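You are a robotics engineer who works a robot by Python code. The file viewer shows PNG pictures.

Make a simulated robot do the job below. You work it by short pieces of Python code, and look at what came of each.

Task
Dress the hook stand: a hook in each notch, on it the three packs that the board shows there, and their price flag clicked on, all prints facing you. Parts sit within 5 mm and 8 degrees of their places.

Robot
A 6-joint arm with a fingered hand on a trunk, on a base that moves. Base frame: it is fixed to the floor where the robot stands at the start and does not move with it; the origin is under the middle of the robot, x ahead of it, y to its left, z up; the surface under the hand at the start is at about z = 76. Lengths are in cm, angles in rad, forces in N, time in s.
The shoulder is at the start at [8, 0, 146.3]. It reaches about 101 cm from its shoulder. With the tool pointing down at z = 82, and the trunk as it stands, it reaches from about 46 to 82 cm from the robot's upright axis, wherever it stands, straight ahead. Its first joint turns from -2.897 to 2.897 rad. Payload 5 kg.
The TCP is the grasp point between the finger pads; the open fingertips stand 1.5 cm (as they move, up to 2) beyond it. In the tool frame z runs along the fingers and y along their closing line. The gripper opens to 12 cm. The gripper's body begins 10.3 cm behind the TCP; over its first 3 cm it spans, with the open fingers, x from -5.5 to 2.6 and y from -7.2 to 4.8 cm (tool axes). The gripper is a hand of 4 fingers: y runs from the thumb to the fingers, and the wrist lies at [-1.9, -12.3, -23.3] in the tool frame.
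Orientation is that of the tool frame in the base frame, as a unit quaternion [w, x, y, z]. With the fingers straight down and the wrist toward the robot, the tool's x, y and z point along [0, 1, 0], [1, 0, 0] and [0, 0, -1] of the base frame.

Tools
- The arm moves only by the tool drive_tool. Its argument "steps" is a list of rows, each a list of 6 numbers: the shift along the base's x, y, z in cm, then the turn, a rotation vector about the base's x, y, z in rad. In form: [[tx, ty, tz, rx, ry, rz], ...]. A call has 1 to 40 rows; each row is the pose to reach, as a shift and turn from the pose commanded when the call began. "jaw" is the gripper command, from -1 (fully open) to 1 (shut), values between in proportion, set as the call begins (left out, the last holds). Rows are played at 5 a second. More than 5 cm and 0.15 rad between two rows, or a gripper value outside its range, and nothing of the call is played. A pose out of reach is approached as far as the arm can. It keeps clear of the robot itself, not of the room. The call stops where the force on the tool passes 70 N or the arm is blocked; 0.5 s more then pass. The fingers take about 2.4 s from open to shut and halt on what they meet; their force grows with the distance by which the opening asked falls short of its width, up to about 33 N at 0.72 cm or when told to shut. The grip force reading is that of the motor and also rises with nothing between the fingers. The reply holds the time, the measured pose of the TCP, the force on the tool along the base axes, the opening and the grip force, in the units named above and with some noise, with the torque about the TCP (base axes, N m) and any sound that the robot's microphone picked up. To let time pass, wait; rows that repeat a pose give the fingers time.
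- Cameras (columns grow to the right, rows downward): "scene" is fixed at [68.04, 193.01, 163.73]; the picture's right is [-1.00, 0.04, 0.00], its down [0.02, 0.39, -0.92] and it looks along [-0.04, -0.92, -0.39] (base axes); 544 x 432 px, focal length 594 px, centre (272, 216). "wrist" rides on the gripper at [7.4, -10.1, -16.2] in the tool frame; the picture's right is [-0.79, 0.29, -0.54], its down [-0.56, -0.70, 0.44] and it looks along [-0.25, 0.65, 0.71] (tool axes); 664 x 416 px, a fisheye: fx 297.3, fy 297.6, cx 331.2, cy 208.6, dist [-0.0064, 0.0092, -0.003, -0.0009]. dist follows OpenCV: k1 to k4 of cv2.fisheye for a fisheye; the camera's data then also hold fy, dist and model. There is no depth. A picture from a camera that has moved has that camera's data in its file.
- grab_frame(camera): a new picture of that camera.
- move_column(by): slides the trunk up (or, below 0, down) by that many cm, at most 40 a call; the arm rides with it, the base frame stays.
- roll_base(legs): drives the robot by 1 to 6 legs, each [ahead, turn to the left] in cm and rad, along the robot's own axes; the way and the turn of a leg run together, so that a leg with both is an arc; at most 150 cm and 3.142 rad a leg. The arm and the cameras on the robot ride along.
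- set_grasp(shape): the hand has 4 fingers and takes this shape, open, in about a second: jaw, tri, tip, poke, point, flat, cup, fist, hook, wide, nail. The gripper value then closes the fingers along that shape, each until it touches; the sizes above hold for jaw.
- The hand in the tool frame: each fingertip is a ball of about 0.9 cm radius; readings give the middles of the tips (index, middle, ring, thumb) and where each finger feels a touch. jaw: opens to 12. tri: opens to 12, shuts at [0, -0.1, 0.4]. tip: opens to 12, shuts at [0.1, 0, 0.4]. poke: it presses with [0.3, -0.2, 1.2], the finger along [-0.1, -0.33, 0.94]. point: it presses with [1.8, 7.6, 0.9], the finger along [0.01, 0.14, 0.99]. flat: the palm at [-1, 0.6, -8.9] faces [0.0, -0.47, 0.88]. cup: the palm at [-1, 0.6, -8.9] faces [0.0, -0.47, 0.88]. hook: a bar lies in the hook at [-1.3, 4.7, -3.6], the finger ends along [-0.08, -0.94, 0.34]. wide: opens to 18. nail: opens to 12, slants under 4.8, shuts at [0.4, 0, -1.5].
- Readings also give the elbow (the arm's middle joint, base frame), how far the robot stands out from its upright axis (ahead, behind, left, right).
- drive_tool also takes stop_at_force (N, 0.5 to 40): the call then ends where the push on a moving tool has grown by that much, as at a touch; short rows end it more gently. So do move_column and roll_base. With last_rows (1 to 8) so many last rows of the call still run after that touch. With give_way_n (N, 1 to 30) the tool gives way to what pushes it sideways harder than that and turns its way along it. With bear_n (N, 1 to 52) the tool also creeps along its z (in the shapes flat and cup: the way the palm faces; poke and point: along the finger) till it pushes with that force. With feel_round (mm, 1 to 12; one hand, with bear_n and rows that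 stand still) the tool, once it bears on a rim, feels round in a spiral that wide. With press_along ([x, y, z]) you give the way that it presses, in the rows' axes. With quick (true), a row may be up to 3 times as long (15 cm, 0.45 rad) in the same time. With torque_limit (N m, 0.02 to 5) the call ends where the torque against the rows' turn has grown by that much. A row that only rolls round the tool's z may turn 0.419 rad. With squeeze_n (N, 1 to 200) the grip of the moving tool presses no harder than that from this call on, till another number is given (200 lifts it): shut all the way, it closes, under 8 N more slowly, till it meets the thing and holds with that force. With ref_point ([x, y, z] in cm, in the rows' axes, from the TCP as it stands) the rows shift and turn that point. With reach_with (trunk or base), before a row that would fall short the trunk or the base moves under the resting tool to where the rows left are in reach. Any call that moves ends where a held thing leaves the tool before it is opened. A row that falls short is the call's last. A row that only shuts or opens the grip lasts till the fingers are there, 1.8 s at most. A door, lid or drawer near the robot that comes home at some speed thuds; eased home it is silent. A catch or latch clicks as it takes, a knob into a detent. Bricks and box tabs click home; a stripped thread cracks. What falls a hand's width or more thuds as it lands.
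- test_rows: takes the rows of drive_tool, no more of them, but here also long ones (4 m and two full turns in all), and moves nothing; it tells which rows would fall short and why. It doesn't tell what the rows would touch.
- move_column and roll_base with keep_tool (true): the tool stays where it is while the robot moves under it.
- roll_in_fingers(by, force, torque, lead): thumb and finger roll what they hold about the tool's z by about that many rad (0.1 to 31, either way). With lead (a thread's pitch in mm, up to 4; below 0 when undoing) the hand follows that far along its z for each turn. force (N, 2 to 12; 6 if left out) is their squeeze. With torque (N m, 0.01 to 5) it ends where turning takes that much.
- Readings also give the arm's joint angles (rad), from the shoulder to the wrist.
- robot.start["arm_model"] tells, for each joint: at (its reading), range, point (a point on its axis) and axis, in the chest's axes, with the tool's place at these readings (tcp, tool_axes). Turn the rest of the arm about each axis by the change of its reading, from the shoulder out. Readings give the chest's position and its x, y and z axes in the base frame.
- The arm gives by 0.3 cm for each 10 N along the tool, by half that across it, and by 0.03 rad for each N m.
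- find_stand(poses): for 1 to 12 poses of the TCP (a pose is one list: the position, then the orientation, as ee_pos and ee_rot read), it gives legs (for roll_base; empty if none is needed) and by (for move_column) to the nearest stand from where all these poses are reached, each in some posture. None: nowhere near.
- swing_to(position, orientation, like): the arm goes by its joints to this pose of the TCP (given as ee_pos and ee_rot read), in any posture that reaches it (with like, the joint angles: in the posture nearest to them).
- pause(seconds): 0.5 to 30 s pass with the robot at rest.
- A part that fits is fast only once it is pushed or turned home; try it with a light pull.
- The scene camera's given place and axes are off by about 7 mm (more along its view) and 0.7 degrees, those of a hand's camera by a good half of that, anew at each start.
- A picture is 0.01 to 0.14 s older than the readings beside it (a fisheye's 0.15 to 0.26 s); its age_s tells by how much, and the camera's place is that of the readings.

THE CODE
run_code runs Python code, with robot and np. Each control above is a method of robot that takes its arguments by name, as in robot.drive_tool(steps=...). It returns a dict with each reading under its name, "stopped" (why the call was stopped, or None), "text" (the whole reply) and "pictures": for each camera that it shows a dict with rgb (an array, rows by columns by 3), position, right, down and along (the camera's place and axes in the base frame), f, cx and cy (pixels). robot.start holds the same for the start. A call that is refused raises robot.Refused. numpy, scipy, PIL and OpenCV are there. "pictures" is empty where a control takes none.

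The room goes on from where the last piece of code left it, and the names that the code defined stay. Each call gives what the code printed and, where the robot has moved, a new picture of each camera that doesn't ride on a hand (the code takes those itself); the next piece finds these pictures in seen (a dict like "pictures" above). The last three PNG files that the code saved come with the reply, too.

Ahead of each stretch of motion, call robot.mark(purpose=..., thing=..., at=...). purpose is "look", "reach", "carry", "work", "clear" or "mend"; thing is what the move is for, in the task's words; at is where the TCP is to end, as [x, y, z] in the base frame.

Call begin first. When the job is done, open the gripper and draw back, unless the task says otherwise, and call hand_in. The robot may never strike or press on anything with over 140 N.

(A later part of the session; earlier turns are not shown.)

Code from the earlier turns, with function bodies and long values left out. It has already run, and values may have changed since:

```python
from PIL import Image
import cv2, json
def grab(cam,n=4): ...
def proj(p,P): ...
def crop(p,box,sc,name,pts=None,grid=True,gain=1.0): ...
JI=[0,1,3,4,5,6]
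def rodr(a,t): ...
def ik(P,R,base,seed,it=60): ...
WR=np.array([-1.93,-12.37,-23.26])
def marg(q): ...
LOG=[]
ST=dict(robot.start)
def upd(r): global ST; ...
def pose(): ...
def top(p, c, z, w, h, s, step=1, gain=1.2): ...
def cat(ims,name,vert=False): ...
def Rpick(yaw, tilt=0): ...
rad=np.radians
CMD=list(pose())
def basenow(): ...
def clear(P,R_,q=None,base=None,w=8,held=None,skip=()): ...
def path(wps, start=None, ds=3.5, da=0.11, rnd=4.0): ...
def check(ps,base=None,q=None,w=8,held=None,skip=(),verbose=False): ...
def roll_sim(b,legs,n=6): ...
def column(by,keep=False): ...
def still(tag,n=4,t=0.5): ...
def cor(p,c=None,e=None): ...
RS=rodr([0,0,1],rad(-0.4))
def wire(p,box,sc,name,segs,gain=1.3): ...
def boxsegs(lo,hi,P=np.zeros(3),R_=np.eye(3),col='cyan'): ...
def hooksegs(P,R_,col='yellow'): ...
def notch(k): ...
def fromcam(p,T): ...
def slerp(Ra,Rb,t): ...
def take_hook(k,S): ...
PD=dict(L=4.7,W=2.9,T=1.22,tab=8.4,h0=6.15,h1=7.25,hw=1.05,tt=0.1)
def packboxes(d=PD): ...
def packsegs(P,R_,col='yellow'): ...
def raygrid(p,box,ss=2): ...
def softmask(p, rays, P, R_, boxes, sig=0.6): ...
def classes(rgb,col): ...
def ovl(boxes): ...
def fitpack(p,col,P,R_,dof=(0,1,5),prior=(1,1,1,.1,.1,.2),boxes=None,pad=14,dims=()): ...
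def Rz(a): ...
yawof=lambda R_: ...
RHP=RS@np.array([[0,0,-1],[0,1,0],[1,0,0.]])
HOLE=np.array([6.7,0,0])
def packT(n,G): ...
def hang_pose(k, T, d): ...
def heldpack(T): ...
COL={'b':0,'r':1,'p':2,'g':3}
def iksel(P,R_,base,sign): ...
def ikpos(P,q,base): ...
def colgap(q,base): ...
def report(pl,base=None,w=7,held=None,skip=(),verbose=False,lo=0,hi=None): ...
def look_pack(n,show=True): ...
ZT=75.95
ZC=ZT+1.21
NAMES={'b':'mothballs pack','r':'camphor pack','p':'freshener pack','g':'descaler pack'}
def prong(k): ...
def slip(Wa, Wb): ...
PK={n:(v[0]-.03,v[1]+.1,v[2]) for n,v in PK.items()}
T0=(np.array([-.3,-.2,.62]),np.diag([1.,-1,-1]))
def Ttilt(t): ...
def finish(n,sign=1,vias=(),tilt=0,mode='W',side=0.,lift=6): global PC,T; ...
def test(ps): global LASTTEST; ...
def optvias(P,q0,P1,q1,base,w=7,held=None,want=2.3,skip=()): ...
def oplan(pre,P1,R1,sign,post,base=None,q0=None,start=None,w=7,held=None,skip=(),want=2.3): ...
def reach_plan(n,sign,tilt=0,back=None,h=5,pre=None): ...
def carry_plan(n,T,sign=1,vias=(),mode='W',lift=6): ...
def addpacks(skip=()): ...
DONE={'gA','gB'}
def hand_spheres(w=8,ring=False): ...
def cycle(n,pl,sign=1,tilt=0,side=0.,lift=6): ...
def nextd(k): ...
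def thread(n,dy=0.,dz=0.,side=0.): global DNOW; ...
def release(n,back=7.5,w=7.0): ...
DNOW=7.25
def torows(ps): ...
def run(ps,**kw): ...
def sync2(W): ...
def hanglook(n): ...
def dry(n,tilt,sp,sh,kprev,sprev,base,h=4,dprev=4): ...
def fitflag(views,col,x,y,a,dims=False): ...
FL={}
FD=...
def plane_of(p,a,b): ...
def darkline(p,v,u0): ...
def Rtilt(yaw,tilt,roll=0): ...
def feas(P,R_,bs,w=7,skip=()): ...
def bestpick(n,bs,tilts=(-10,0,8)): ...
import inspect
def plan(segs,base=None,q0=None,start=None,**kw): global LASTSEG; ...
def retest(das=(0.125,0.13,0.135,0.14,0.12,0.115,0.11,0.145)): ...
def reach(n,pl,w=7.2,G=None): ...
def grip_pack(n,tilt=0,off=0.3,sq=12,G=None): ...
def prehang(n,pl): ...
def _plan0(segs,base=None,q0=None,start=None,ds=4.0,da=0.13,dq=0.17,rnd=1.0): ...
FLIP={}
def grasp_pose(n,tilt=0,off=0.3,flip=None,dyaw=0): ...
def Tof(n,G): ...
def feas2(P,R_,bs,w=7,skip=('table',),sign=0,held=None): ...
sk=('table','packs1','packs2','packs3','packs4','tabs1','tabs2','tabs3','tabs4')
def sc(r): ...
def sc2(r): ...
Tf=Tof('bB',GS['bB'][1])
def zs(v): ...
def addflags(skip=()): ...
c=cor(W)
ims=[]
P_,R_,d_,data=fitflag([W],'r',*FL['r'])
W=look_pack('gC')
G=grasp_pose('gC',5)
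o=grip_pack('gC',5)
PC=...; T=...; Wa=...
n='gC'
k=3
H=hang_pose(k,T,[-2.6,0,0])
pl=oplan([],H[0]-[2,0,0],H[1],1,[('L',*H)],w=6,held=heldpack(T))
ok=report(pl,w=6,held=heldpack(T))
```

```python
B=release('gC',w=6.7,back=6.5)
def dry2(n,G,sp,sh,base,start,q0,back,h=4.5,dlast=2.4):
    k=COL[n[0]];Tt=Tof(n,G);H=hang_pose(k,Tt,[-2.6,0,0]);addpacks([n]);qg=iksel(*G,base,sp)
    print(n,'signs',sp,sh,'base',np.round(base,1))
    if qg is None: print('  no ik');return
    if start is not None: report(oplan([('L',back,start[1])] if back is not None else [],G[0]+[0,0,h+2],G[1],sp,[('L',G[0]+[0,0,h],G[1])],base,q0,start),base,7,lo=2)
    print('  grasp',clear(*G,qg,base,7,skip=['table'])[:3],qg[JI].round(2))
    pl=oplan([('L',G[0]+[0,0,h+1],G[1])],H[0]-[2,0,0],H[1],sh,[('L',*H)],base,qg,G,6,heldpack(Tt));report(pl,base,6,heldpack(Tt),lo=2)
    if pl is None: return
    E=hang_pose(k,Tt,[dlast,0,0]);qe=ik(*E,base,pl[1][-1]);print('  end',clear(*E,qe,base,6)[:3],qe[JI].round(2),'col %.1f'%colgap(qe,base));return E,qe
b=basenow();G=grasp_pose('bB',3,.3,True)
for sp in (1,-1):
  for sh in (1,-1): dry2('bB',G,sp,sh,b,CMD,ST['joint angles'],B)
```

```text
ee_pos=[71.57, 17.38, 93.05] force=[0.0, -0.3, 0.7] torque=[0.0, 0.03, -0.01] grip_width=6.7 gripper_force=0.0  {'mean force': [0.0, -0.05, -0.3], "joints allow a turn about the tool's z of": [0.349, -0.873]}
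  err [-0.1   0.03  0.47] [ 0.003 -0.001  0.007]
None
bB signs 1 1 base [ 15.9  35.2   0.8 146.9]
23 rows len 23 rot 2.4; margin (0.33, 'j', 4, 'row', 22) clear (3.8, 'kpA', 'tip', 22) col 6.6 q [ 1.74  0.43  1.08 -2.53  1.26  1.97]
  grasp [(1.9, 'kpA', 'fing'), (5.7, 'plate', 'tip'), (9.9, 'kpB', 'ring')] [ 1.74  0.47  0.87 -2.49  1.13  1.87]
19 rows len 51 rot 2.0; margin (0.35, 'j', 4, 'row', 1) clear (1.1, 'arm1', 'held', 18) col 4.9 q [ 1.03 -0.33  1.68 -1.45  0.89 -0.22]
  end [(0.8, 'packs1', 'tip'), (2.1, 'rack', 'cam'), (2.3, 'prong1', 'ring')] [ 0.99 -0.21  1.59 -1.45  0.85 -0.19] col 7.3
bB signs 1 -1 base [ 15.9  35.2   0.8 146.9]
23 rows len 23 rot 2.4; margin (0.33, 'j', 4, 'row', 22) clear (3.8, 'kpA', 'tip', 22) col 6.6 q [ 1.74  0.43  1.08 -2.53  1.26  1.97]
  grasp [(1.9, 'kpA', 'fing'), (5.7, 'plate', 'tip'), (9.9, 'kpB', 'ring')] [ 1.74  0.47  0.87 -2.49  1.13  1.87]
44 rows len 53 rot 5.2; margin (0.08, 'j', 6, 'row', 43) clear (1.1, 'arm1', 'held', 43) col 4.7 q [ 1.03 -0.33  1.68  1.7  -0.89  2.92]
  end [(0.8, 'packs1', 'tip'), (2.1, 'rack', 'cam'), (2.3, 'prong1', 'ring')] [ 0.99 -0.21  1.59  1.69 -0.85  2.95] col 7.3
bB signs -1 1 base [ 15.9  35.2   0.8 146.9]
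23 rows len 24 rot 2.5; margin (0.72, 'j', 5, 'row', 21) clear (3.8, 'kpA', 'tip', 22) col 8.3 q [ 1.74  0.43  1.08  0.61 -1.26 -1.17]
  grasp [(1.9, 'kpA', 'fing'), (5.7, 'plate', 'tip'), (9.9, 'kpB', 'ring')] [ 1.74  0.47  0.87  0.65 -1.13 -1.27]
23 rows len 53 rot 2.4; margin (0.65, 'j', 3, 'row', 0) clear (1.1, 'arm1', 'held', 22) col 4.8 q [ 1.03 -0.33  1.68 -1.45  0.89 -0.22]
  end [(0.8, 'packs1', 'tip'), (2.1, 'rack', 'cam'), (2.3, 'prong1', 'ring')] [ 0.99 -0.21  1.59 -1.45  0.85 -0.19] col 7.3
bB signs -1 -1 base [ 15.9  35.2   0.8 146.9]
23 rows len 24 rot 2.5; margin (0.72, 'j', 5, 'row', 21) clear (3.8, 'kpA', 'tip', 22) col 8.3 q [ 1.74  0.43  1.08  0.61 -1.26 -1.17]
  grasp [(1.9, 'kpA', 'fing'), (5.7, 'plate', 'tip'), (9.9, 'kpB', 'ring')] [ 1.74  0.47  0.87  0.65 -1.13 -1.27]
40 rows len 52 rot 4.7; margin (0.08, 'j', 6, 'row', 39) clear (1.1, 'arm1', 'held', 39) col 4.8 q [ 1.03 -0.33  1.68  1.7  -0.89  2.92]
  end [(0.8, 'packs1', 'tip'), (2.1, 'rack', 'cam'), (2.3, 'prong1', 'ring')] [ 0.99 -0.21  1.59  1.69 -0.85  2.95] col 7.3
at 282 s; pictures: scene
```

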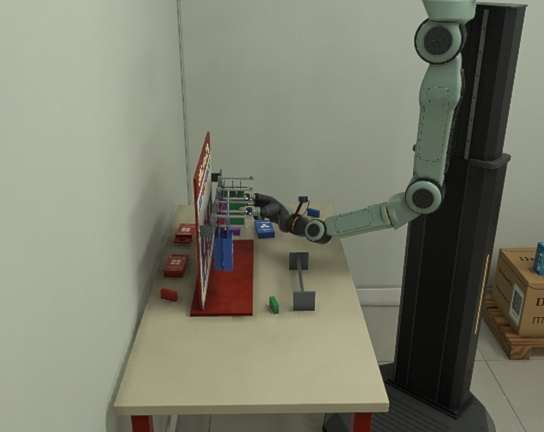

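```python
FLIP.update(bB=True,pA=True);addpacks(['bB'])
pl,ok=reach_plan('bB',1,tilt=3,back=B,h=4.5)
if ok: W=reach('bB',pl,w=7.0)
```

```text
23 rows len 23 rot 2.4; margin (0.33, 'j', 4, 'row', 22) clear (3.8, 'kpA', 'tip', 22) col 6.6 q [ 1.74  0.43  1.08 -2.53  1.26  1.97]
test: ok
ee_pos=[64.53, 1.36, 82.56] force=[0.0, 0.0, 0.3] torque=[0.0, 0.02, -0.02] grip_width=6.98 gripper_force=0.0  {"joints allow a turn about the tool's z of": [0.524, -0.524]}
  err [-0.28 -0.09  0.28] [0.002 0.007 0.   ]
[1.742, 0.429, 0.0, 1.087, -2.536, 1.274, 1.981]
bB above pos [64.53, 1.36, 82.55] F [-0.2, 0.4, -0.6] T [0.01, 0.01, 0.01] w 6.98
sync [-0.12  0.02  0.25] [ 0.     0.004 -0.001]
bB [ 64.55   1.72 -83.1 ] -> [ 64.48   1.83 -83.22]
at 287 s; pictures: scene, a.png
```

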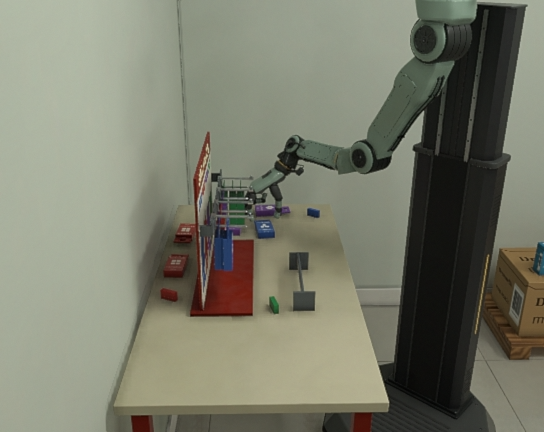

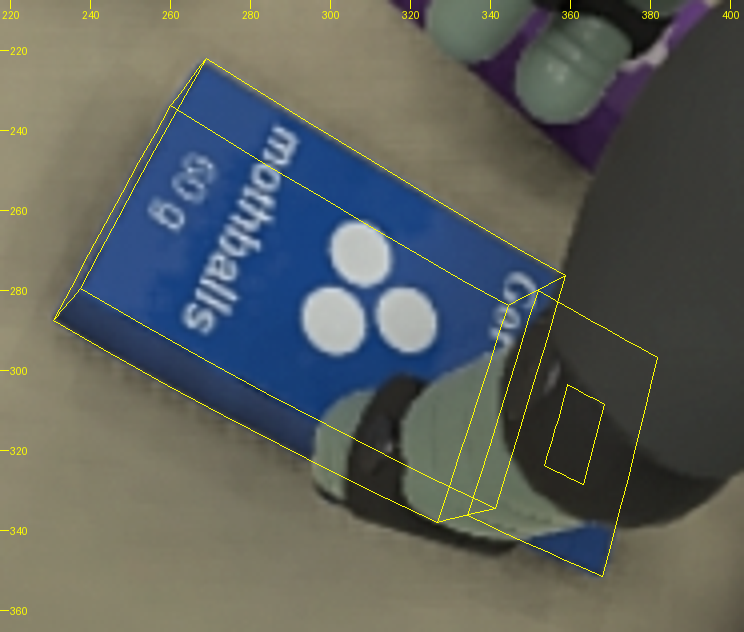

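```python
def slip(Wa,Wb,flip=False):
    c=cor(Wa);P,R_=fromcam(c,PC);xs=(-4.4,-1.8) if flip else (4.4,2.3)
    uv=proj(c,np.array([P+R_@np.array([x,y,1.22]) for x,y in[(xs[0],-2.6),(xs[0],2.6),(xs[1],2.6),(xs[1],-2.6)]]))
    m=np.zeros(Wa['rgb'].shape[:2],np.uint8);cv2.fillPoly(m,[uv.astype(np.int32)],255)
    f=lambda W:(lambda a:a/cv2.GaussianBlur(a,(0,0),8))(W['rgb'].astype(np.float32).min(2)+10)
    x0,y0=(uv.min(0)-8).astype(int);x1,y1=(uv.max(0)+8).astype(int)
    a,b=f(Wa)[y0:y1,x0:x1],f(Wb)[y0-12:y1+12,x0-12:x1+12];r=cv2.matchTemplate(b,a,cv2.TM_CCOEFF_NORMED,mask=m[y0:y1,x0:x1]);j,i=np.unravel_index(np.nanargmax(r),r.shape)
    print('print shift',i-12,j-12,'corr %.2f'%r[j,i]);return np.hypot(i-12,j-12)
def allhooks(ks=range(4)): return [s for k in ks for s in hooksegs(notch(k)+[0,0,.17],RS,'cyan')[24:]]
n='bB';o=grip_pack(n,3)
if o:
    T,PC=o;Wa=LOG[-1];Image.open('a.png').save('b.png')
    pl,ok=carry_plan(n,T,1,lift=5.5)
    if ok:
        Wb=prehang(n,pl);slip(Wa,Wb,True);c=cor(Wb)
        wire(c,(160,120,520,416),3.5,'a.png',packsegs(*fromcam(c,PC))+allhooks(),gain=1.5)
```

```text
ee_pos=[64.74, 1.5, 77.77] force=[0.7, 0.6, -0.1] torque=[0.01, -0.01, -0.01] grip_width=6.98 gripper_force=0.2  {"joints allow a turn about the tool's z of": [0.524, -0.349]}
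  err [ 0.   -0.05 -0.01] [ 0.    -0.004 -0.001]
ee_pos=[64.74, 1.53, 77.75] force=[-0.2, 0.1, -0.2] torque=[-0.01, 0.0, -0.01] grip_width=5.2 gripper_force=12.6  {'mean force': [-0.35, -0.13, -0.03], 'touch': [[1.18, 2.64, 0.56], [-1.14, 2.74, 0.38], None, [-0.01, -3.02, 0.27]], "joints allow a turn about the tool's z of": [0.524, -0.349]}
  err [ 0.   -0.02 -0.03] [ 0.002 -0.003 -0.001]
bB shut pos [64.74, 1.52, 77.76] F [0.5, 0.3, -1.0] T [0.02, -0.03, -0.01] w 5.15
sync [-0.01 -0.03 -0.23] [ 0.001 -0.003  0.001]
pack [64.62  1.8  77.16] [0.  0.  0.3]
19 rows len 51 rot 2.0; margin (0.35, 'j', 4, 'row', 1) clear (1.1, 'arm1', 'held', 18) col 5.0 q [ 1.04 -0.32  1.67 -1.45  0.9  -0.21]
test: ok
ee_pos=[67.16, 47.54, 93.04] force=[1.4, 0.7, -0.1] torque=[0.01, 0.04, 0.04] grip_width=5.11 gripper_force=11.7  {'touch': [[1.16, 2.7, 0.49], [-1.11, 2.76, 0.57], None, [0.22, -3.05, 0.33]], "joints allow a turn about the tool's z of": [4.189, -0.524]}
  err [0.01 0.09 0.29] [ 0.004  0.001 -0.002]
[1.037, -0.325, 0.0, 1.686, -1.45, 0.894, -0.201]
bB pre pos [67.16, 47.56, 93.06] F [-0.5, -0.4, 0.0] T [0.02, -0.05, -0.04] w 5.11
sync2 [-0.05  0.01  0.17]
hole - tip [-2.74 -0.09  0.1 ]
print shift 0 -1 corr 0.92
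at 296 s; pictures: scene, b.png, a.png
```

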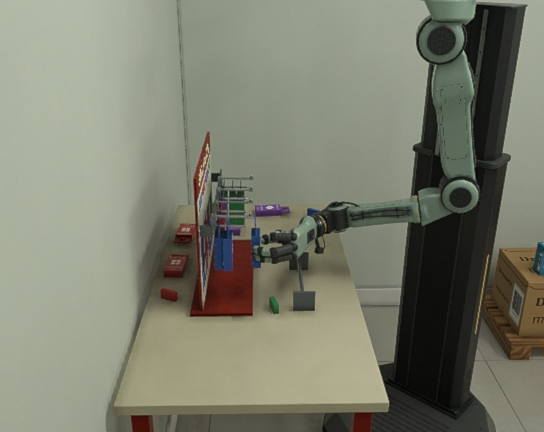

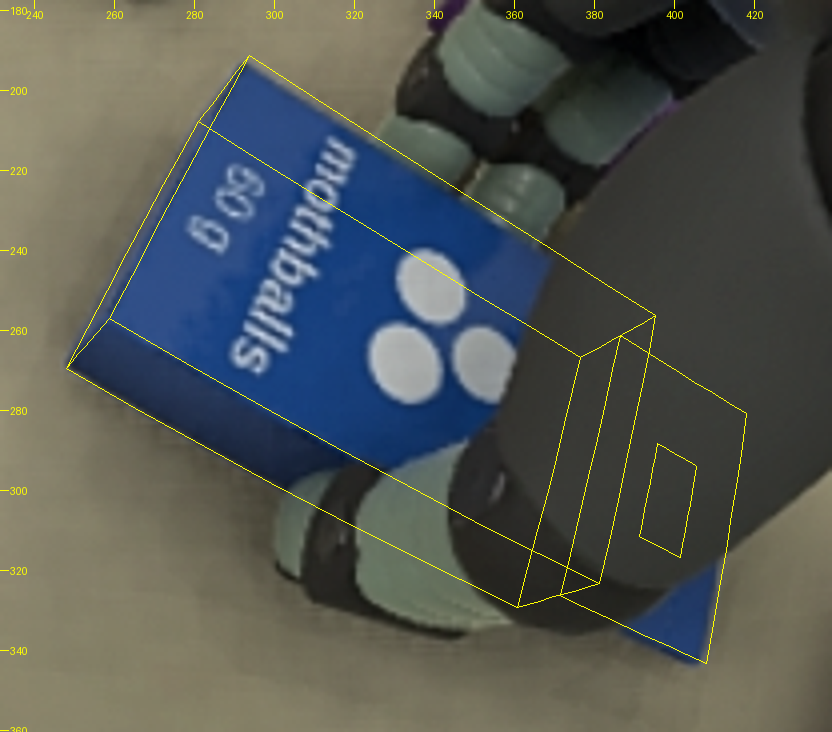

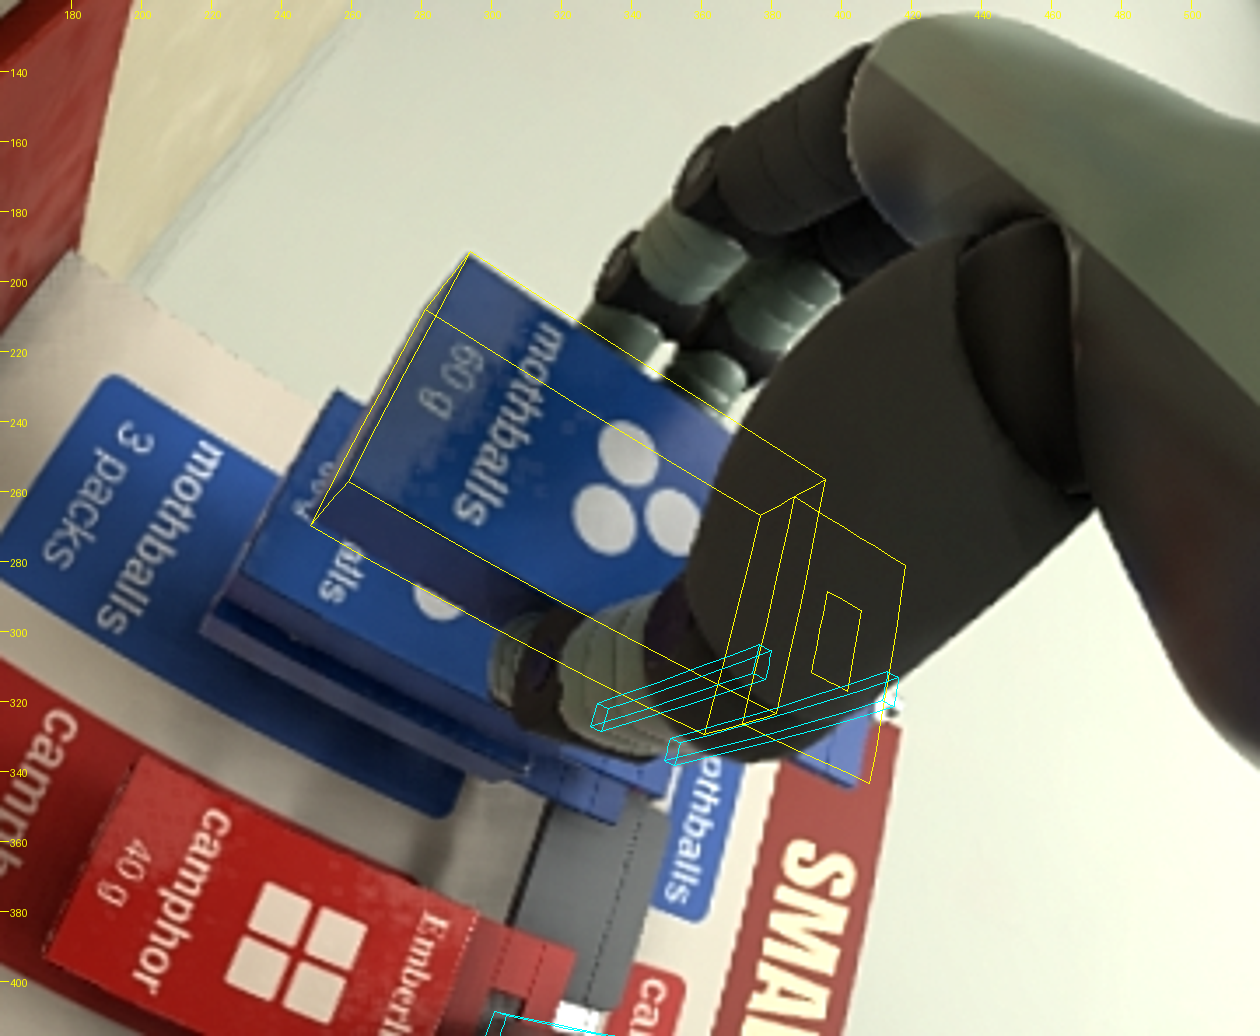

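```python
def hungpose(k,d): return prong(k)+RS@np.array([d,0,-.33])-RHP@HOLE,RHP
def recol(segs,col): return [(a,b,col) for a,b,_ in segs]
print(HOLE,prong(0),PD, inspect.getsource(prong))
segs=packsegs(*fromcam(c,PC))+recol(packsegs(*hungpose(0,4.88)),'cyan')+recol(packsegs(*hungpose(1,7.25)),'lime')
wire(c,(165,180,425,416),5,'a.png',segs,gain=1.5)
S=grab('scene',6);cs=cor(S)
wire(cs,(205,200,275,280),12,'b.png',packsegs(*fromcam(c,PC))+recol(packsegs(*hungpose(0,4.88)),'cyan')+allhooks([0]),gain=1.5)
```

```text
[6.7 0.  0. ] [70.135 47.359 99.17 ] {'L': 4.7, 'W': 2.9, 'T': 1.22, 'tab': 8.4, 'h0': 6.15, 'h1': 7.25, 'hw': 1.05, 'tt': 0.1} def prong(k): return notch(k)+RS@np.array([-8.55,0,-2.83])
at 296 s; pictures: a.png, b.png
```

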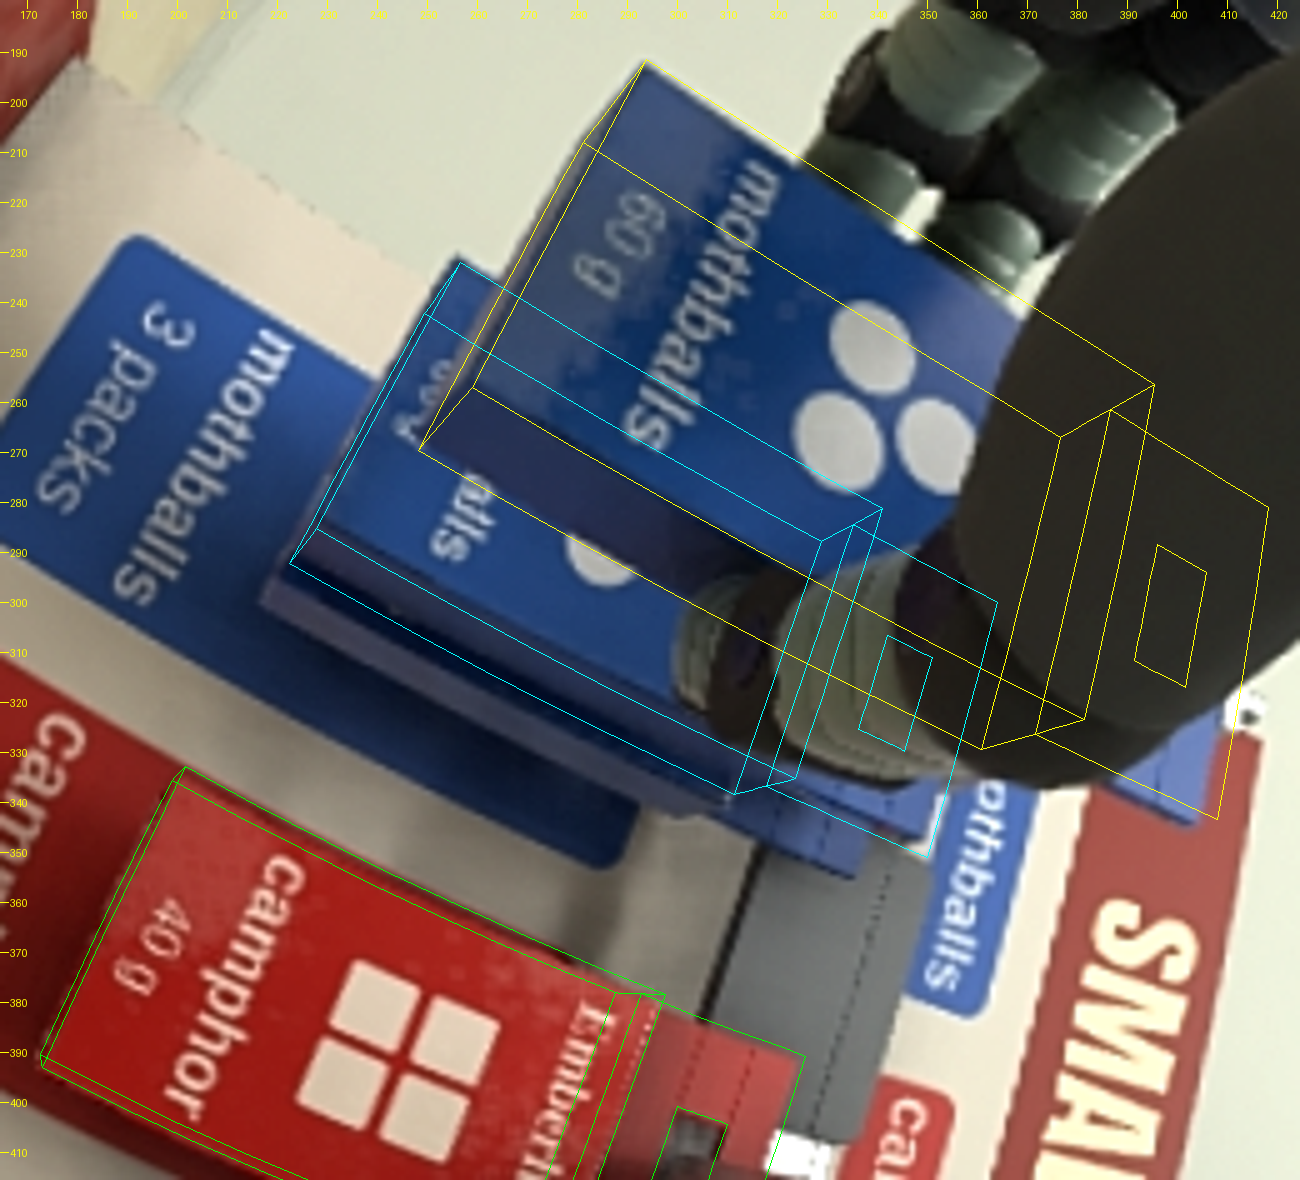

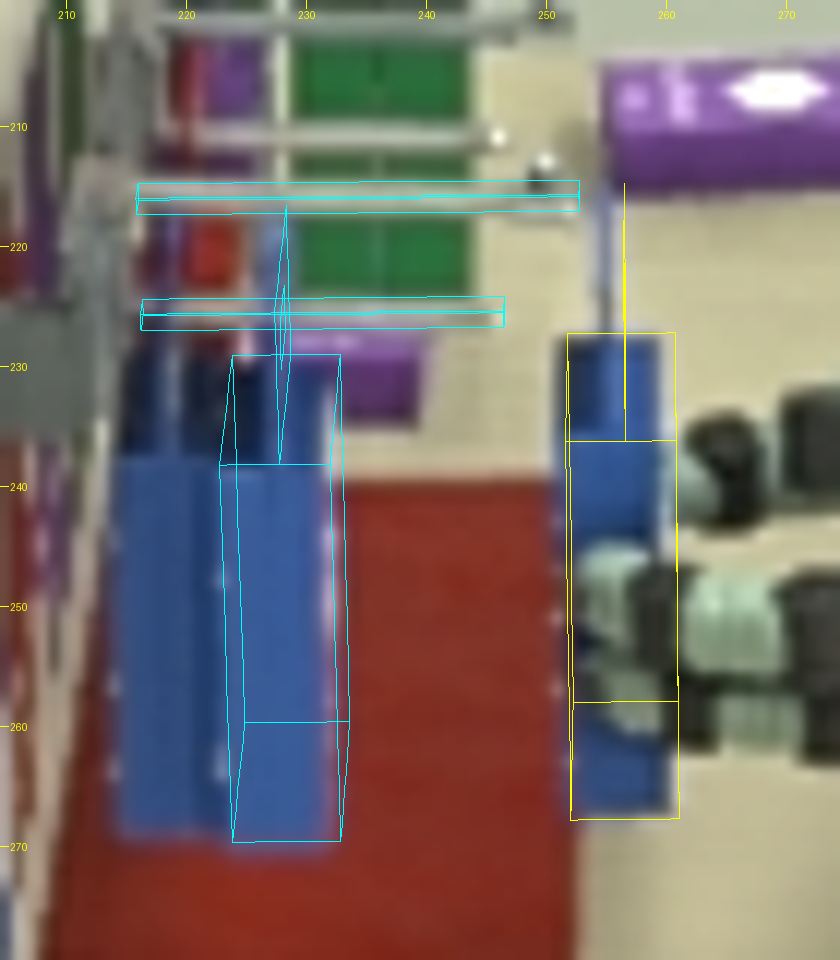

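```python
def thread(n,dy=0.,dz=0.,side=0.,d=None):
    global DNOW
    k=COL[n[0]];d=d or nextd(k)
    ps=[hang_pose(k,T,[x,dy+side,dz]) for x in np.r_[-1.6,-.6,.4,np.linspace(1.3,d,max(2,int((d-1.4)/1.3)+1))]]+[hang_pose(k,T,[d,dy+side,dz-.3])]
    check(ps,w=6,skip=['prong%d'%(k+1)])
    robot.mark(purpose='carry',thing=NAMES[n[0]],at=ps[-1][0].tolist())
    r=run(ps,stop_at_force=3.0)
    W=still(n+' on',4);print(ST['mean force']);c=cor(W);P,R_=fromcam(c,PC);e=P+R_@HOLE-prong(k);print('hole - tip',e.round(2));DNOW=(e[0]+d)/2 if not r['stopped'] else e[0]
    if FLIP.get(n):
        wire(c,(230,170,450,390),4,'a.png',packsegs(P,R_)+allhooks([k]),gain=1.5);i1=Image.open('a.png').convert('RGB')
        cs=cor(grab('scene',5));uv=proj(cs,np.array([prong(k)]))[0].astype(int);crop(cs,(uv[0]-38,uv[1]-22,uv[0]+22,uv[1]+50),12,'a.png',gain=1.5);cat([i1,Image.open('a.png').convert('RGB')],'a.png')
    else: wire(c,(195,130,325,260),7,'a.png',packsegs(P,R_)[12:]+allhooks([k]),gain=1.5)
    return r
r=thread('bB',d=2.25)
```

```text
6 rows; margin (0.85, 'j', 1, 'row', 0) clear (0.6, 'packs1', 'tip', 4) maxstep 0.03 q [ 1.   -0.21  0.    1.57 -1.44  0.86 -0.2 ]
ee_pos=[72.06, 47.41, 92.59] force=[0.6, 0.1, -1.0] torque=[-0.01, 0.01, 0.02] grip_width=5.07 gripper_force=12.0  {'touch': [[1.2, 2.73, 0.56], [-1.17, 2.75, 0.5], None, [-0.01, -3.0, 0.25]], "joints allow a turn about the tool's z of": [4.712, -1.047]}
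  err [ 0.06 -0.01  0.14] [ 0.004  0.001 -0.002]
bB on pos [72.07, 47.4, 92.62] F [-0.3, -0.1, -1.5] T [0.01, -0.01, 0.0] w 5.08
[0.25, -0.22, -0.29]
hole - tip [ 2.2  -0.02 -0.29]
at 300 s; pictures: scene, a.png
```

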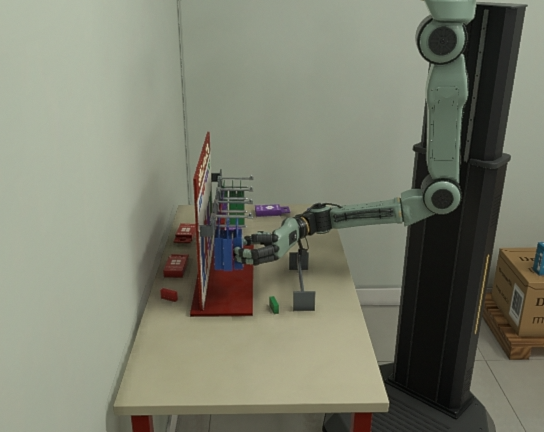

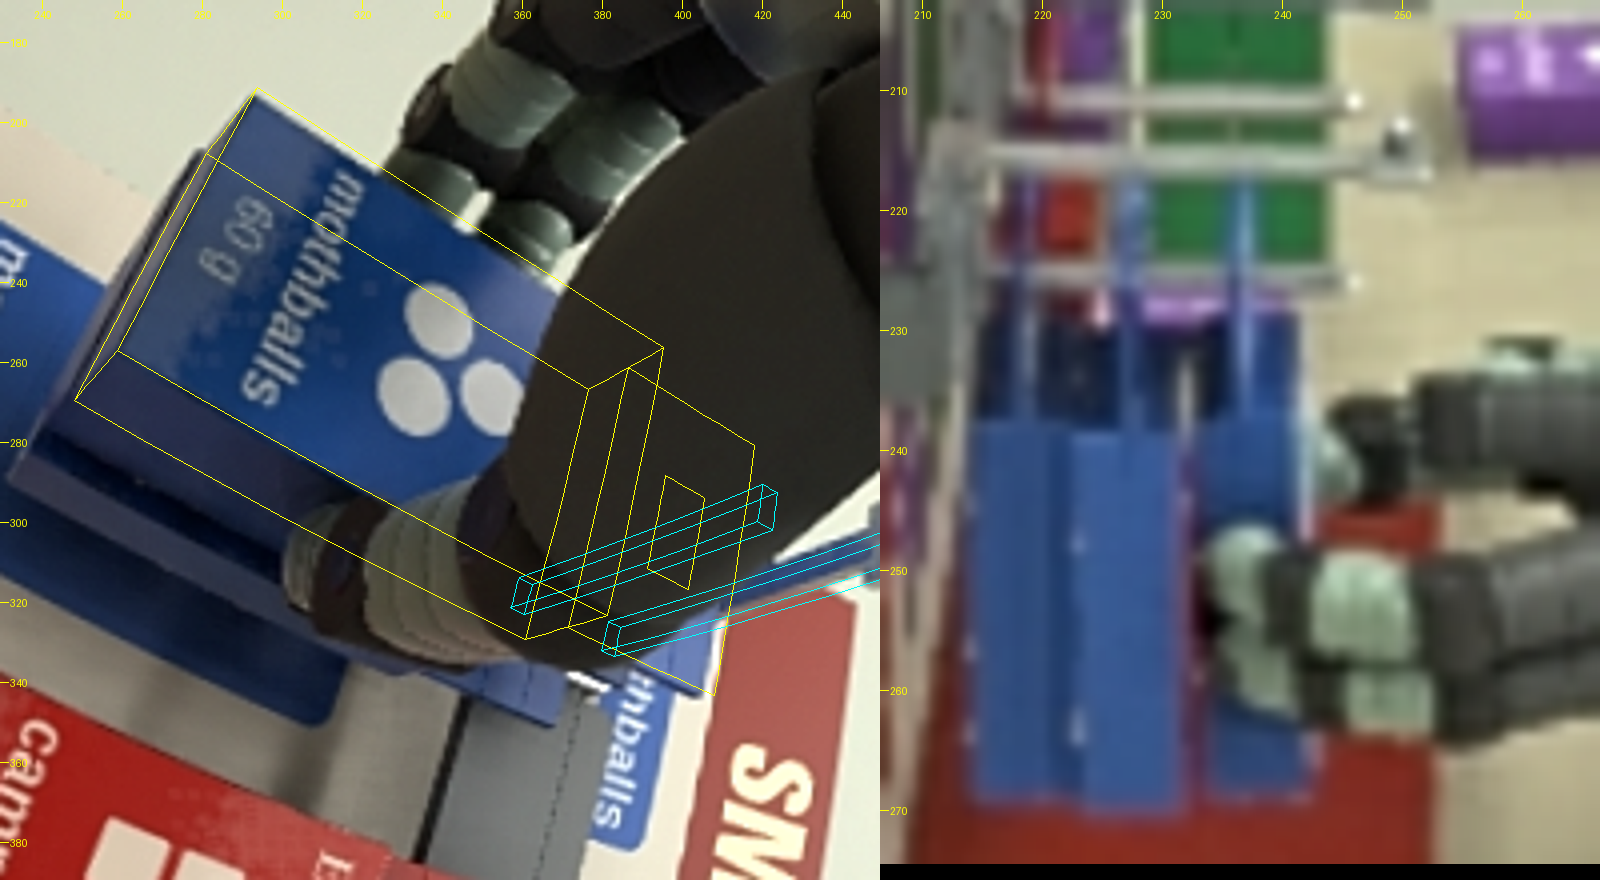

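```python
DONE.add('bB');B=release('bB',w=6.7,back=6.5)
addpacks(list(PK));addflags(list(FL))
def dragpose(tip,yaw,beta,ft=np.array([-.3,6.9,.45])):
    # hand over the table, fingers' side ahead (direction yaw deg), fingertips at tip
    R_=Rpick(rad(yaw+90),0);R_=rodr(R_[:,0],-rad(beta))@R_;return np.array(tip,float)-R_@ft,R_
GD=dragpose([92.4,25.3,79.3],82,5);print(GD[0],GD[0]+GD[1]@WR,GD[1].round(2),clear(*GD,w=12)[:4])
def flagpick(col,tilt=0):
    x,y,a=FL[col];a=a+180 if col=='b' else a;return np.array([x,y,78.0]),Rpick(rad(a+180+90),0)
def pin(k): return notch(k)+RS@np.array([-9.7,0,.3])
GS={'pA':(2,grasp_pose('pA',3,.3,True),2.4),'pB':(2,grasp_pose('pB',0,.3,False),4.8),'rA':(1,(np.array([92.15,0.4,77.8]),Rpick(rad(99),0)),4.8)}
ZS=(110,116,122,128,134,140,146,152,156)
res=[]
for hd in (1.2,0.8,-.3,-.6,-.9):
 for cx in (10,14,18):
  for cy in (-1,4,9,14):
   if np.hypot(cx-42,cy+20)<36: continue
   row={}
   for z in ZS:
    bs=(cx,cy,hd,z)
    for n,(k,G,d1) in GS.items():
        Tn=Tof(n[:2],G)
        a=min(feas2(G[0]+[0,0,h],G[1],bs,7,sk+('wall',))[0] for h in (0,4))
        c=min(feas2(*hang_pose(k,Tn if n!='rA' else T0,[d,0,0]),bs,6,sk)[0] for d in (-4,d1))
        row.setdefault(n,[]).append((a,c))
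    row.setdefault('rC',[]).append((feas2(*GD,bs,12,sk+('wall',))[0],min(feas2(*hang_pose(1,Tf,[d,0,0]),bs,6,sk)[0] for d in (-4,2.4))))
    for col,k in (('p',2),('b',0)):
        row.setdefault('f'+col,[]).append((feas2(*flagpick(col),bs,3,sk)[0],feas2(pin(k)+[0,0,4],Rpick(np.pi/2,0),bs,3,sk)[0]))
   res.append(((cx,cy,hd),row))
for bs,r in sorted(res,key=lambda t:-sum(('#' in zs(v))*2+1.9*('p' in zs(v) and 'h' in zs(v) and '#' not in zs(v)) for v in t[1].values()))[:30]: print(bs,{k:zs(v) for k,v in r.items()})
```

```text
ee_pos=[72.07, 47.4, 92.64] force=[-0.2, -0.9, 0.7] torque=[0.02, 0.02, -0.01] grip_width=6.71 gripper_force=0.1  {'mean force': [-0.16, -0.1, -0.25], "joints allow a turn about the tool's z of": [4.712, -1.047]}
  err [ 0.07 -0.02  0.19] [ 0.004  0.001 -0.002]
None
[91.141 18.496 79.147] [ 91.055   4.017 101.24 ] [[-0.99  0.14  0.01]
 [ 0.14  0.99  0.09]
 [-0.    0.09 -1.  ]] [(0.9, 'board', 'cam'), (1.4, 'table', 'tip'), (2.2, 'wall', 'palm'), (3.3, 'plate', 'tip')]
(14, 4, 0.8) {'pA': '.ppppppp#', 'pB': 'hhhhhh#..', 'rA': '######...', 'rC': 'p##h..hhh', 'fp': 'ppppp##hh', 'fb': '.....####'}
(10, 9, -0.3) {'pA': 'p###pp###', 'pB': 'hhhhhh#..', 'rA': '######...', 'rC': '#hhhhhhhh', 'fp': 'ppppp##hh', 'fb': '....h####'}
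(14, 4, -0.3) {'pA': '.###pp###', 'pB': 'hhhhhh#p.', 'rA': '#####pp..', 'rC': '####hhhhh', 'fp': 'ppppp###h', 'fb': '....h####'}
(14, 9, -0.3) {'pA': '.ppppppp#', 'pB': 'hhhhhh#..', 'rA': '######p..', 'rC': '####hhhhh', 'fp': 'pppppp##h', 'fb': '.....####'}
(14, 4, -0.6) {'pA': '.########', 'pB': 'hhhhhh#p.', 'rA': '#####pp..', 'rC': '###hhhhhh', 'fp': 'ppppp###h', 'fb': '....h####'}
(14, 9, -0.6) {'pA': '.########', 'pB': 'hhhhhh#..', 'rA': '######...', 'rC': '###hhhhhh', 'fp': 'ppppp###h', 'fb': '....h####'}
(14, 14, -0.6) {'pA': '.p#pppp##', 'pB': 'hhhhhh#h.', 'rA': '######h..', 'rC': 'p##hhhhhh', 'fp': 'ppppp###h', 'fb': '.....####'}
(14, 9, -0.9) {'pA': '.########', 'pB': 'hhhhhh#..', 'rA': '#####p...', 'rC': '##hhhhhhh', 'fp': 'ppppp###h', 'fb': '....h####'}
(14, 14, -0.9) {'pA': '.########', 'pB': 'hhhhhh#..', 'rA': '######...', 'rC': '##hhhhhhh', 'fp': 'ppppp##hh', 'fb': '....h####'}
(18, 9, -0.9) {'pA': '.p#######', 'pB': 'hhhhhh#p.', 'rA': '###p##p..', 'rC': '####hhhhh', 'fp': 'pppppp###', 'fb': '....h####'}
(18, 14, -0.9) {'pA': '.p#######', 'pB': 'hhhhhh#h.', 'rA': '######p..', 'rC': 'p###hhhhh', 'fp': 'pppppp##h', 'fb': '.....h###'}
(10, -1, -0.3) {'pA': '#########', 'pB': 'hhhhhhpp.', 'rA': '####pp...', 'rC': '#hhhhhhhh', 'fp': 'ppppp##hh', 'fb': '..hh#####'}
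(10, 4, -0.3) {'pA': '#########', 'pB': 'hhhhhhp..', 'rA': '#####p...', 'rC': '#hhhhhhhh', 'fp': 'ppppp##hh', 'fb': '...hh####'}
(18, 9, -0.6) {'pA': '.p#######', 'pB': 'hhhhhhhp.', 'rA': '######p..', 'rC': 'p####hhhh', 'fp': 'pppppp###', 'fb': '.....####'}
(14, 4, -0.9) {'pA': 'h########', 'pB': 'hhhhhhpp.', 'rA': '#####p...', 'rC': '##hhhhhhh', 'fp': 'ppppp###h', 'fb': '...h#####'}
(10, -1, 1.2) {'pA': '########h', 'pB': 'hhhhh#...', 'rA': '####h....', 'rC': 'hhhhhhhhh', 'fp': 'ppppp#hhh', 'fb': '...h#####'}
(14, 4, 1.2) {'pA': 'p########', 'pB': 'hhhhh#h..', 'rA': '#####h...', 'rC': 'hhhhhhhhh', 'fp': 'ppppp##hh', 'fb': '....h###h'}
(10, 4, 0.8) {'pA': 'p########', 'pB': 'hhhhh#h..', 'rA': '#####h...', 'rC': 'hhhhhhhhh', 'fp': 'ppppp##hh', 'fb': '....h####'}
(10, 14, -0.3) {'pA': 'p##pppp##', 'pB': 'hhhhhhh..', 'rA': '#####h...', 'rC': '#hhhhhhhh', 'fp': 'ppppp##hh', 'fb': '....h####'}
(14, 14, -0.3) {'pA': '.pppppppp', 'pB': 'hhhhhh#h.', 'rA': '######h..', 'rC': 'p##h..hhh', 'fp': 'pppppp##h', 'fb': '.....h###'}
(18, 9, -0.3) {'pA': '.pppppppp', 'pB': 'hhhhhhh#.', 'rA': '#######..', 'rC': 'p####hhhh', 'fp': 'pppppp###', 'fb': '.....h###'}
(10, 9, -0.6) {'pA': '#########', 'pB': 'hhhhhh#..', 'rA': '#####....', 'rC': 'hhhhhhhhh', 'fp': 'ppppp##hh', 'fb': '....h####'}
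(18, 14, -0.6) {'pA': '.ppppppp#', 'pB': 'hhhhhhhh.', 'rA': '#######..', 'rC': 'p####hhhh', 'fp': 'pppppp###', 'fb': '.....h###'}
(10, 14, -0.9) {'pA': '#########', 'pB': 'hhhhh#h..', 'rA': '#####h...', 'rC': 'hhhhhhhhh', 'fp': 'ppppp##hh', 'fb': '....h####'}
(10, -1, -0.6) {'pA': '#########', 'pB': 'hhhhh.pp.', 'rA': '###ppp...', 'rC': 'hhhhhhhh.', 'fp': 'ppppp##hh', 'fb': '.hhh#####'}
(10, 4, -0.6) {'pA': '#########', 'pB': 'hhhhhhp..', 'rA': '#####p...', 'rC': 'hhhhhhhhh', 'fp': 'ppppp##hh', 'fb': '...h#####'}
(10, -1, -0.9) {'pA': '#########', 'pB': 'hhhhhpp..', 'rA': '###pp....', 'rC': 'hhhhhhhh.', 'fp': 'pppp###hh', 'fb': 'hhh######'}
(10, 4, -0.9) {'pA': '#########', 'pB': 'hhhhhhp..', 'rA': '####p....', 'rC': 'hhhhhhhhh', 'fp': 'pppp###hh', 'fb': '..hh#####'}
(10, 9, -0.9) {'pA': '#########', 'pB': 'hhhhhhp..', 'rA': '#####....', 'rC': 'hhhhhhhhh', 'fp': 'ppppp##hh', 'fb': '...h#####'}
(10, 4, 1.2) {'pA': '########h', 'pB': 'hhhhhhh..', 'rA': '####hh...', 'rC': 'hhhhhhhhh', 'fp': 'ppppp#hhh', 'fb': '....h##hh'}
at 301 s; pictures: scene
```

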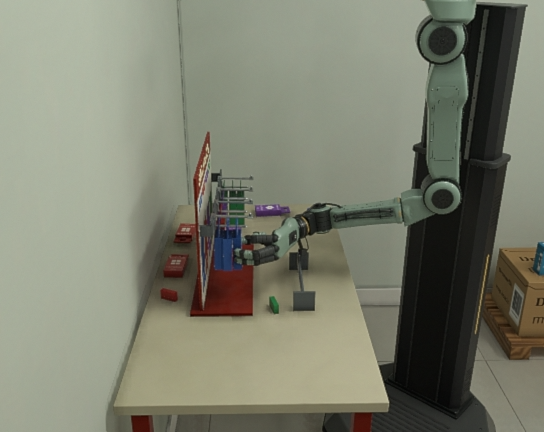

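```python
addpacks([]);addflags()
b=basenow();q0=ik(B,CMD[1],b,np.array(ST['joint angles']))
def simlegs(legs,P,R_,b,q,n=6,w=7):
    for bs in roll_sim(b,legs,n):
        q=ik(P,R_,bs,q)
        if q is None: print('no IK',bs);return None
        print(np.round(bs,1),q[JI].round(2),'col %.1f'%colgap(q,bs),clear(P,R_,q,bs,w)[0])
    return bs,q
o=simlegs([[-21.6,0],[0,-1.44],[17.9,0]],B,CMD[1],b,q0)
bs,q=o
G=grasp_pose('pB',0)
addpacks(['pB'])
for sp in (1,-1):
  for sh in (1,-1): dry2('pB',G,sp,sh,bs,(B,CMD[1]),q,None,h=3.5,dlast=4.8)
```

```text
[ 13.3  32.7   0.8 146.9] [ 0.93 -0.31  1.66 -1.4   0.79 -0.24] col 4.7 (3.2, 'rack', 'cam')
[ 10.8  30.1   0.8 146.9] [ 0.81 -0.26  1.61 -1.37  0.68 -0.26] col 5.5 (3.2, 'rack', 'cam')
[  8.3  27.5   0.8 146.9] [ 0.72 -0.19  1.56 -1.33  0.59 -0.27] col 7.0 (3.2, 'rack', 'cam')
[  5.8  25.    0.8 146.9] [ 0.65 -0.13  1.5  -1.3   0.52 -0.3 ] col 8.9 (3.2, 'rack', 'cam')
[  3.2  22.4   0.8 146.9] [ 0.58 -0.05  1.43 -1.25  0.46 -0.34] col 11.4 (3.2, 'rack', 'cam')
[  0.7  19.9   0.8 146.9] [ 0.53  0.02  1.34 -1.18  0.41 -0.4 ] col 14.1 (3.2, 'rack', 'cam')
[  0.7  19.9   0.6 146.9] [ 0.24  0.    1.36 -1.13  0.37 -0.44] col 13.9 (3.2, 'rack', 'cam')
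[  0.7  19.9   0.3 146.9] [-0.05 -0.    1.37 -1.06  0.32 -0.51] col 13.8 (3.2, 'rack', 'cam')
[  0.7  19.9   0.1 146.9] [-0.34  0.01  1.36 -0.96  0.28 -0.6 ] col 14.0 (3.2, 'rack', 'cam')
[  0.7  19.9  -0.2 146.9] [-0.63  0.03  1.33 -0.84  0.25 -0.72] col 14.2 (3.2, 'rack', 'cam')
[  0.7  19.9  -0.4 146.9] [-0.9   0.07  1.29 -0.71  0.23 -0.85] col 14.0 (3.2, 'rack', 'cam')
[  0.7  19.9  -0.6 146.9] [-1.17  0.11  1.24 -0.59  0.22 -0.96] col 13.2 (3.2, 'rack', 'cam')
[  3.1  18.1  -0.6 146.9] [-1.24  0.08  1.27 -0.29  0.18 -1.25] col 12.3 (3.2, 'rack', 'cam')
[  5.5  16.3  -0.6 146.9] [-1.31  0.06  1.3   0.12  0.17 -1.66] col 11.6 (3.2, 'rack', 'cam')
[  7.8  14.5  -0.6 146.9] [-1.39  0.04  1.32  0.53  0.19 -2.05] col 11.0 (3.2, 'rack', 'cam')
[ 10.2  12.7  -0.6 146.9] [-1.47  0.03  1.33  0.82  0.24 -2.34] col 10.5 (3.2, 'rack', 'cam')
[ 12.6  10.9  -0.6 146.9] [-1.55  0.03  1.34  1.01  0.3  -2.51] col 10.1 (3.2, 'rack', 'cam')
[ 15.    9.1  -0.6 146.9] [-1.62  0.03  1.34  1.13  0.37 -2.63] col 9.7 (3.2, 'rack', 'cam')
pB signs 1 1 base [ 15.    9.1  -0.6 146.9]
29 rows len 66 rot 2.5; margin (0.09, 'j', 5, 'row', 27) clear (2.2, 'rack', 'cam', 3) col 4.9 q [-0.02  0.46  1.01 -2.64  1.88  0.91]
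  grasp [(6.8, 'kpA', 'ring'), (12.2, 'fb', 'fing'), (17.8, 'fp', 'ring')] [-0.02  0.49  0.84 -2.66  1.77  0.85]
no IK on the way [ 61.999 -15.039  81.873] 0.0392156862745098
pB signs 1 -1 base [ 15.    9.1  -0.6 146.9]
29 rows len 66 rot 2.5; margin (0.09, 'j', 5, 'row', 27) clear (2.2, 'rack', 'cam', 3) col 4.9 q [-0.02  0.46  1.01 -2.64  1.88  0.91]
  grasp [(6.8, 'kpA', 'ring'), (12.2, 'fb', 'fing'), (17.8, 'fp', 'ring')] [-0.02  0.49  0.84 -2.66  1.77  0.85]
35 rows len 54 rot 4.1; margin (0.13, 'j', 5, 'row', 1) clear (1.1, 'arm3', 'held', 34) col 4.8 q [-1.66  0.21  0.96 -1.53 -1.66 -2.73]
  end [(0.7, 'packs4', 'fing'), (0.8, 'packs3', 'tip'), (2.7, 'packs2', 'tip')] [-1.52  0.36  0.73 -1.59 -1.53 -2.66] col 13.5
pB signs -1 1 base [ 15.    9.1  -0.6 146.9]
20 rows len 64 rot 1.6; margin (0.09, 'j', 5, 'row', 18) clear (2.2, 'packs4', 'tip', 6) col 5.0 q [-0.02  0.46  1.01  0.5  -1.88 -2.23]
  grasp [(6.8, 'kpA', 'ring'), (12.2, 'fb', 'fing'), (17.8, 'fp', 'ring')] [-0.02  0.49  0.84  0.48 -1.77 -2.29]
33 rows len 57 rot 3.8; margin (0.13, 'j', 5, 'row', 1) clear (1.1, 'arm3', 'held', 32) col 4.4 q [-1.66  0.21  0.96  1.61  1.66  0.41]
  end [(0.7, 'packs4', 'fing'), (0.8, 'packs3', 'tip'), (2.7, 'packs2', 'tip')] [-1.52  0.36  0.73  1.55  1.53  0.48] col 13.5
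pB signs -1 -1 base [ 15.    9.1  -0.6 146.9]
20 rows len 64 rot 1.6; margin (0.09, 'j', 5, 'row', 18) clear (2.2, 'packs4', 'tip', 6) col 5.0 q [-0.02  0.46  1.01  0.5  -1.88 -2.23]
  grasp [(6.8, 'kpA', 'ring'), (12.2, 'fb', 'fing'), (17.8, 'fp', 'ring')] [-0.02  0.49  0.84  0.48 -1.77 -2.29]
27 rows len 48 rot 3.1; margin (0.1, 'j', 5, 'row', 2) clear (1.1, 'arm3', 'held', 26) col 9.0 q [-1.66  0.21  0.96 -1.53 -1.66 -2.73]
  end [(0.7, 'packs4', 'fing'), (0.8, 'packs3', 'tip'), (2.7, 'packs2', 'tip')] [-1.52  0.36  0.73 -1.59 -1.53 -2.66] col 13.5
at 301 s; pictures: none, as the robot has not moved
```

```python
addpacks([]);b=basenow();LEGS=[[-21.6,0],[0,-1.44],[17.9,0]];G=grasp_pose('pB',0);Pe=G[0]+[0,0,6]
for f in (.3,.45,.6):
  for g in (.3,.45,.6):
    P=B+(Pe-B)*f;P[0]=62;P[2]=max(P[2],90);R_=slerp(CMD[1],G[1],g);q=iksel(P,R_,b,-1)
    if q is None: print(f,g,'no');continue
    Q=[q];cg=colgap(q,b);cl=clear(P,R_,q,b,7)[0]
    for bs in roll_sim(b,LEGS,6):
        q=ik(P,R_,bs,q)
        if q is None: break
        Q.append(q);cg=min(cg,colgap(q,bs));cl=min(cl,clear(P,R_,q,bs,7)[0])
    if q is None: print(f,g,'lost');continue
    Q=np.array(Q);print(f,g,P.round(1),'q5',Q[:,5].min().round(2),Q[:,5].max().round(2),'q3',Q[:,3].min().round(2),'marg %.2f'%min(marg(q) for q in Q),'col %.1f'%cg,cl,Q[0,4:].round(2),Q[-1,4:].round(2))
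```

```text
0.3 0.3 [62.  28.5 90. ] q5 -1.6 -0.46 q3 1.6 marg 0.19 col 5.9 (7.3, 'rack', 'fing') [ 1.16 -1.6  -2.81] [ 0.49 -0.46 -1.79]
0.3 0.45 [62.  28.5 90. ] q5 -1.68 -0.8 q3 1.62 marg 0.32 col 6.9 (7.4, 'rack', 'tip') [ 1.   -1.68 -2.55] [ 0.46 -0.8  -1.63]
0.3 0.6 [62.  28.5 90. ] q5 -1.8 -1.11 q3 1.57 marg 0.21 col 8.9 (6.8, 'arm3', 'ring') [ 0.87 -1.8  -2.33] [ 0.48 -1.11 -1.51]
0.45 0.3 [62. 19. 90.] q5 -1.74 -0.72 q3 1.5 marg 0.12 col 1.0 (7.5, 'packs4', 'tip') [ 1.16 -1.74 -2.88] [ 0.96 -0.72 -2.36]
0.45 0.45 [62. 19. 90.] q5 -1.8 -0.99 q3 1.52 marg 0.20 col 3.3 (7.4, 'packs4', 'tip') [ 1.01 -1.8  -2.66] [ 0.74 -0.99 -2.01]
0.45 0.6 [62. 19. 90.] q5 -1.89 -1.27 q3 1.47 marg 0.11 col 6.8 (6.8, 'arm4', 'ring') [ 0.87 -1.89 -2.46] [ 0.65 -1.27 -1.78]
0.6 0.3 [62.   9.5 90. ] q5 -1.8 -1.09 q3 1.23 marg 0.01 col -0.7 (6.9, 'packs4', 'tip') [ 1.14 -1.8  -2.99] [ 1.12 -1.09 -2.62]
0.6 0.45 [62.   9.5 90. ] q5 -1.85 -1.26 q3 1.3 marg 0.15 col 2.5 (6.8, 'packs4', 'tip') [ 0.98 -1.85 -2.78] [ 0.9  -1.26 -2.28]
0.6 0.6 [62.   9.5 90. ] q5 -1.92 -1.47 q3 1.3 marg 0.08 col 6.8 (6.7, 'packs4', 'tip') [ 0.83 -1.92 -2.61] [ 0.78 -1.47 -2.02]
at 301 s; pictures: none, as the robot has not moved
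```

```python
B2=B+[0.3,-0.3,0.6];robot.mark(purpose='clear',thing=NAMES['b'],at=B2.tolist())
ps=path([(CMD[0]+[-3,0,0],CMD[1]),(B2,CMD[1])],ds=3);check(ps,w=6.7);test(ps);r=run(ps)
robot.mark(purpose='reach',thing=NAMES['p'],at=grasp_pose('pB')[0].tolist())
r=upd(robot.roll_base(legs=LEGS,keep_tool=True));print(r['text']);CMD[:]=pose()
```

```text
4 rows; margin (0.8, 'j', 1, 'row', 3) clear (0.2, 'packs1', 'tip', 0) maxstep 0.05 q [ 1.07 -0.35  0.    1.7  -1.45  0.93 -0.21]
test: ok
ee_pos=[65.67, 47.23, 93.26] force=[0.0, 0.1, 0.4] torque=[0.01, -0.01, -0.02] grip_width=6.69 gripper_force=0.1  {"joints allow a turn about the tool's z of": [4.014, -0.349]}
  err [-0.13  0.07  0.21] [ 0.004  0.001 -0.002]
time: 325.0
ee_pos: [65.62, 47.21, 93.25]
ee_rot: [0.687, -0.001, 0.726, -0.001]
force: [0.2, -0.2, -0.1]
torque: [-0.02, 0.0, 0.02]
grip_width: 6.69
gripper_force: 0.1
shape: tri
fingertips: [[1.19, 4.2, 0.51], [-1.08, 4.28, 0.3], [-3.28, -0.73, -6.47], [0.02, -4.32, 0.31]]
joint angles: [-1.576, 0.012, 0.0, 1.386, 1.197, 0.337, -2.704]
elbow: [23.76, 7.95, 106.18]
trunk travel left (down, up): [-74.8, 9.2]
robot x, y, heading: [14.17, 9.36, -0.619]
stands out: [29.6, 29.6, 66.2, 33.8]
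chest position: [14.73, 9.14, 146.85]
chest axes: [[0.8155, -0.5788, -0.0001], [0.5788, 0.8155, -0.0001], [0.0001, 0.0, 1.0]]
at 325 s; pictures: scene
```

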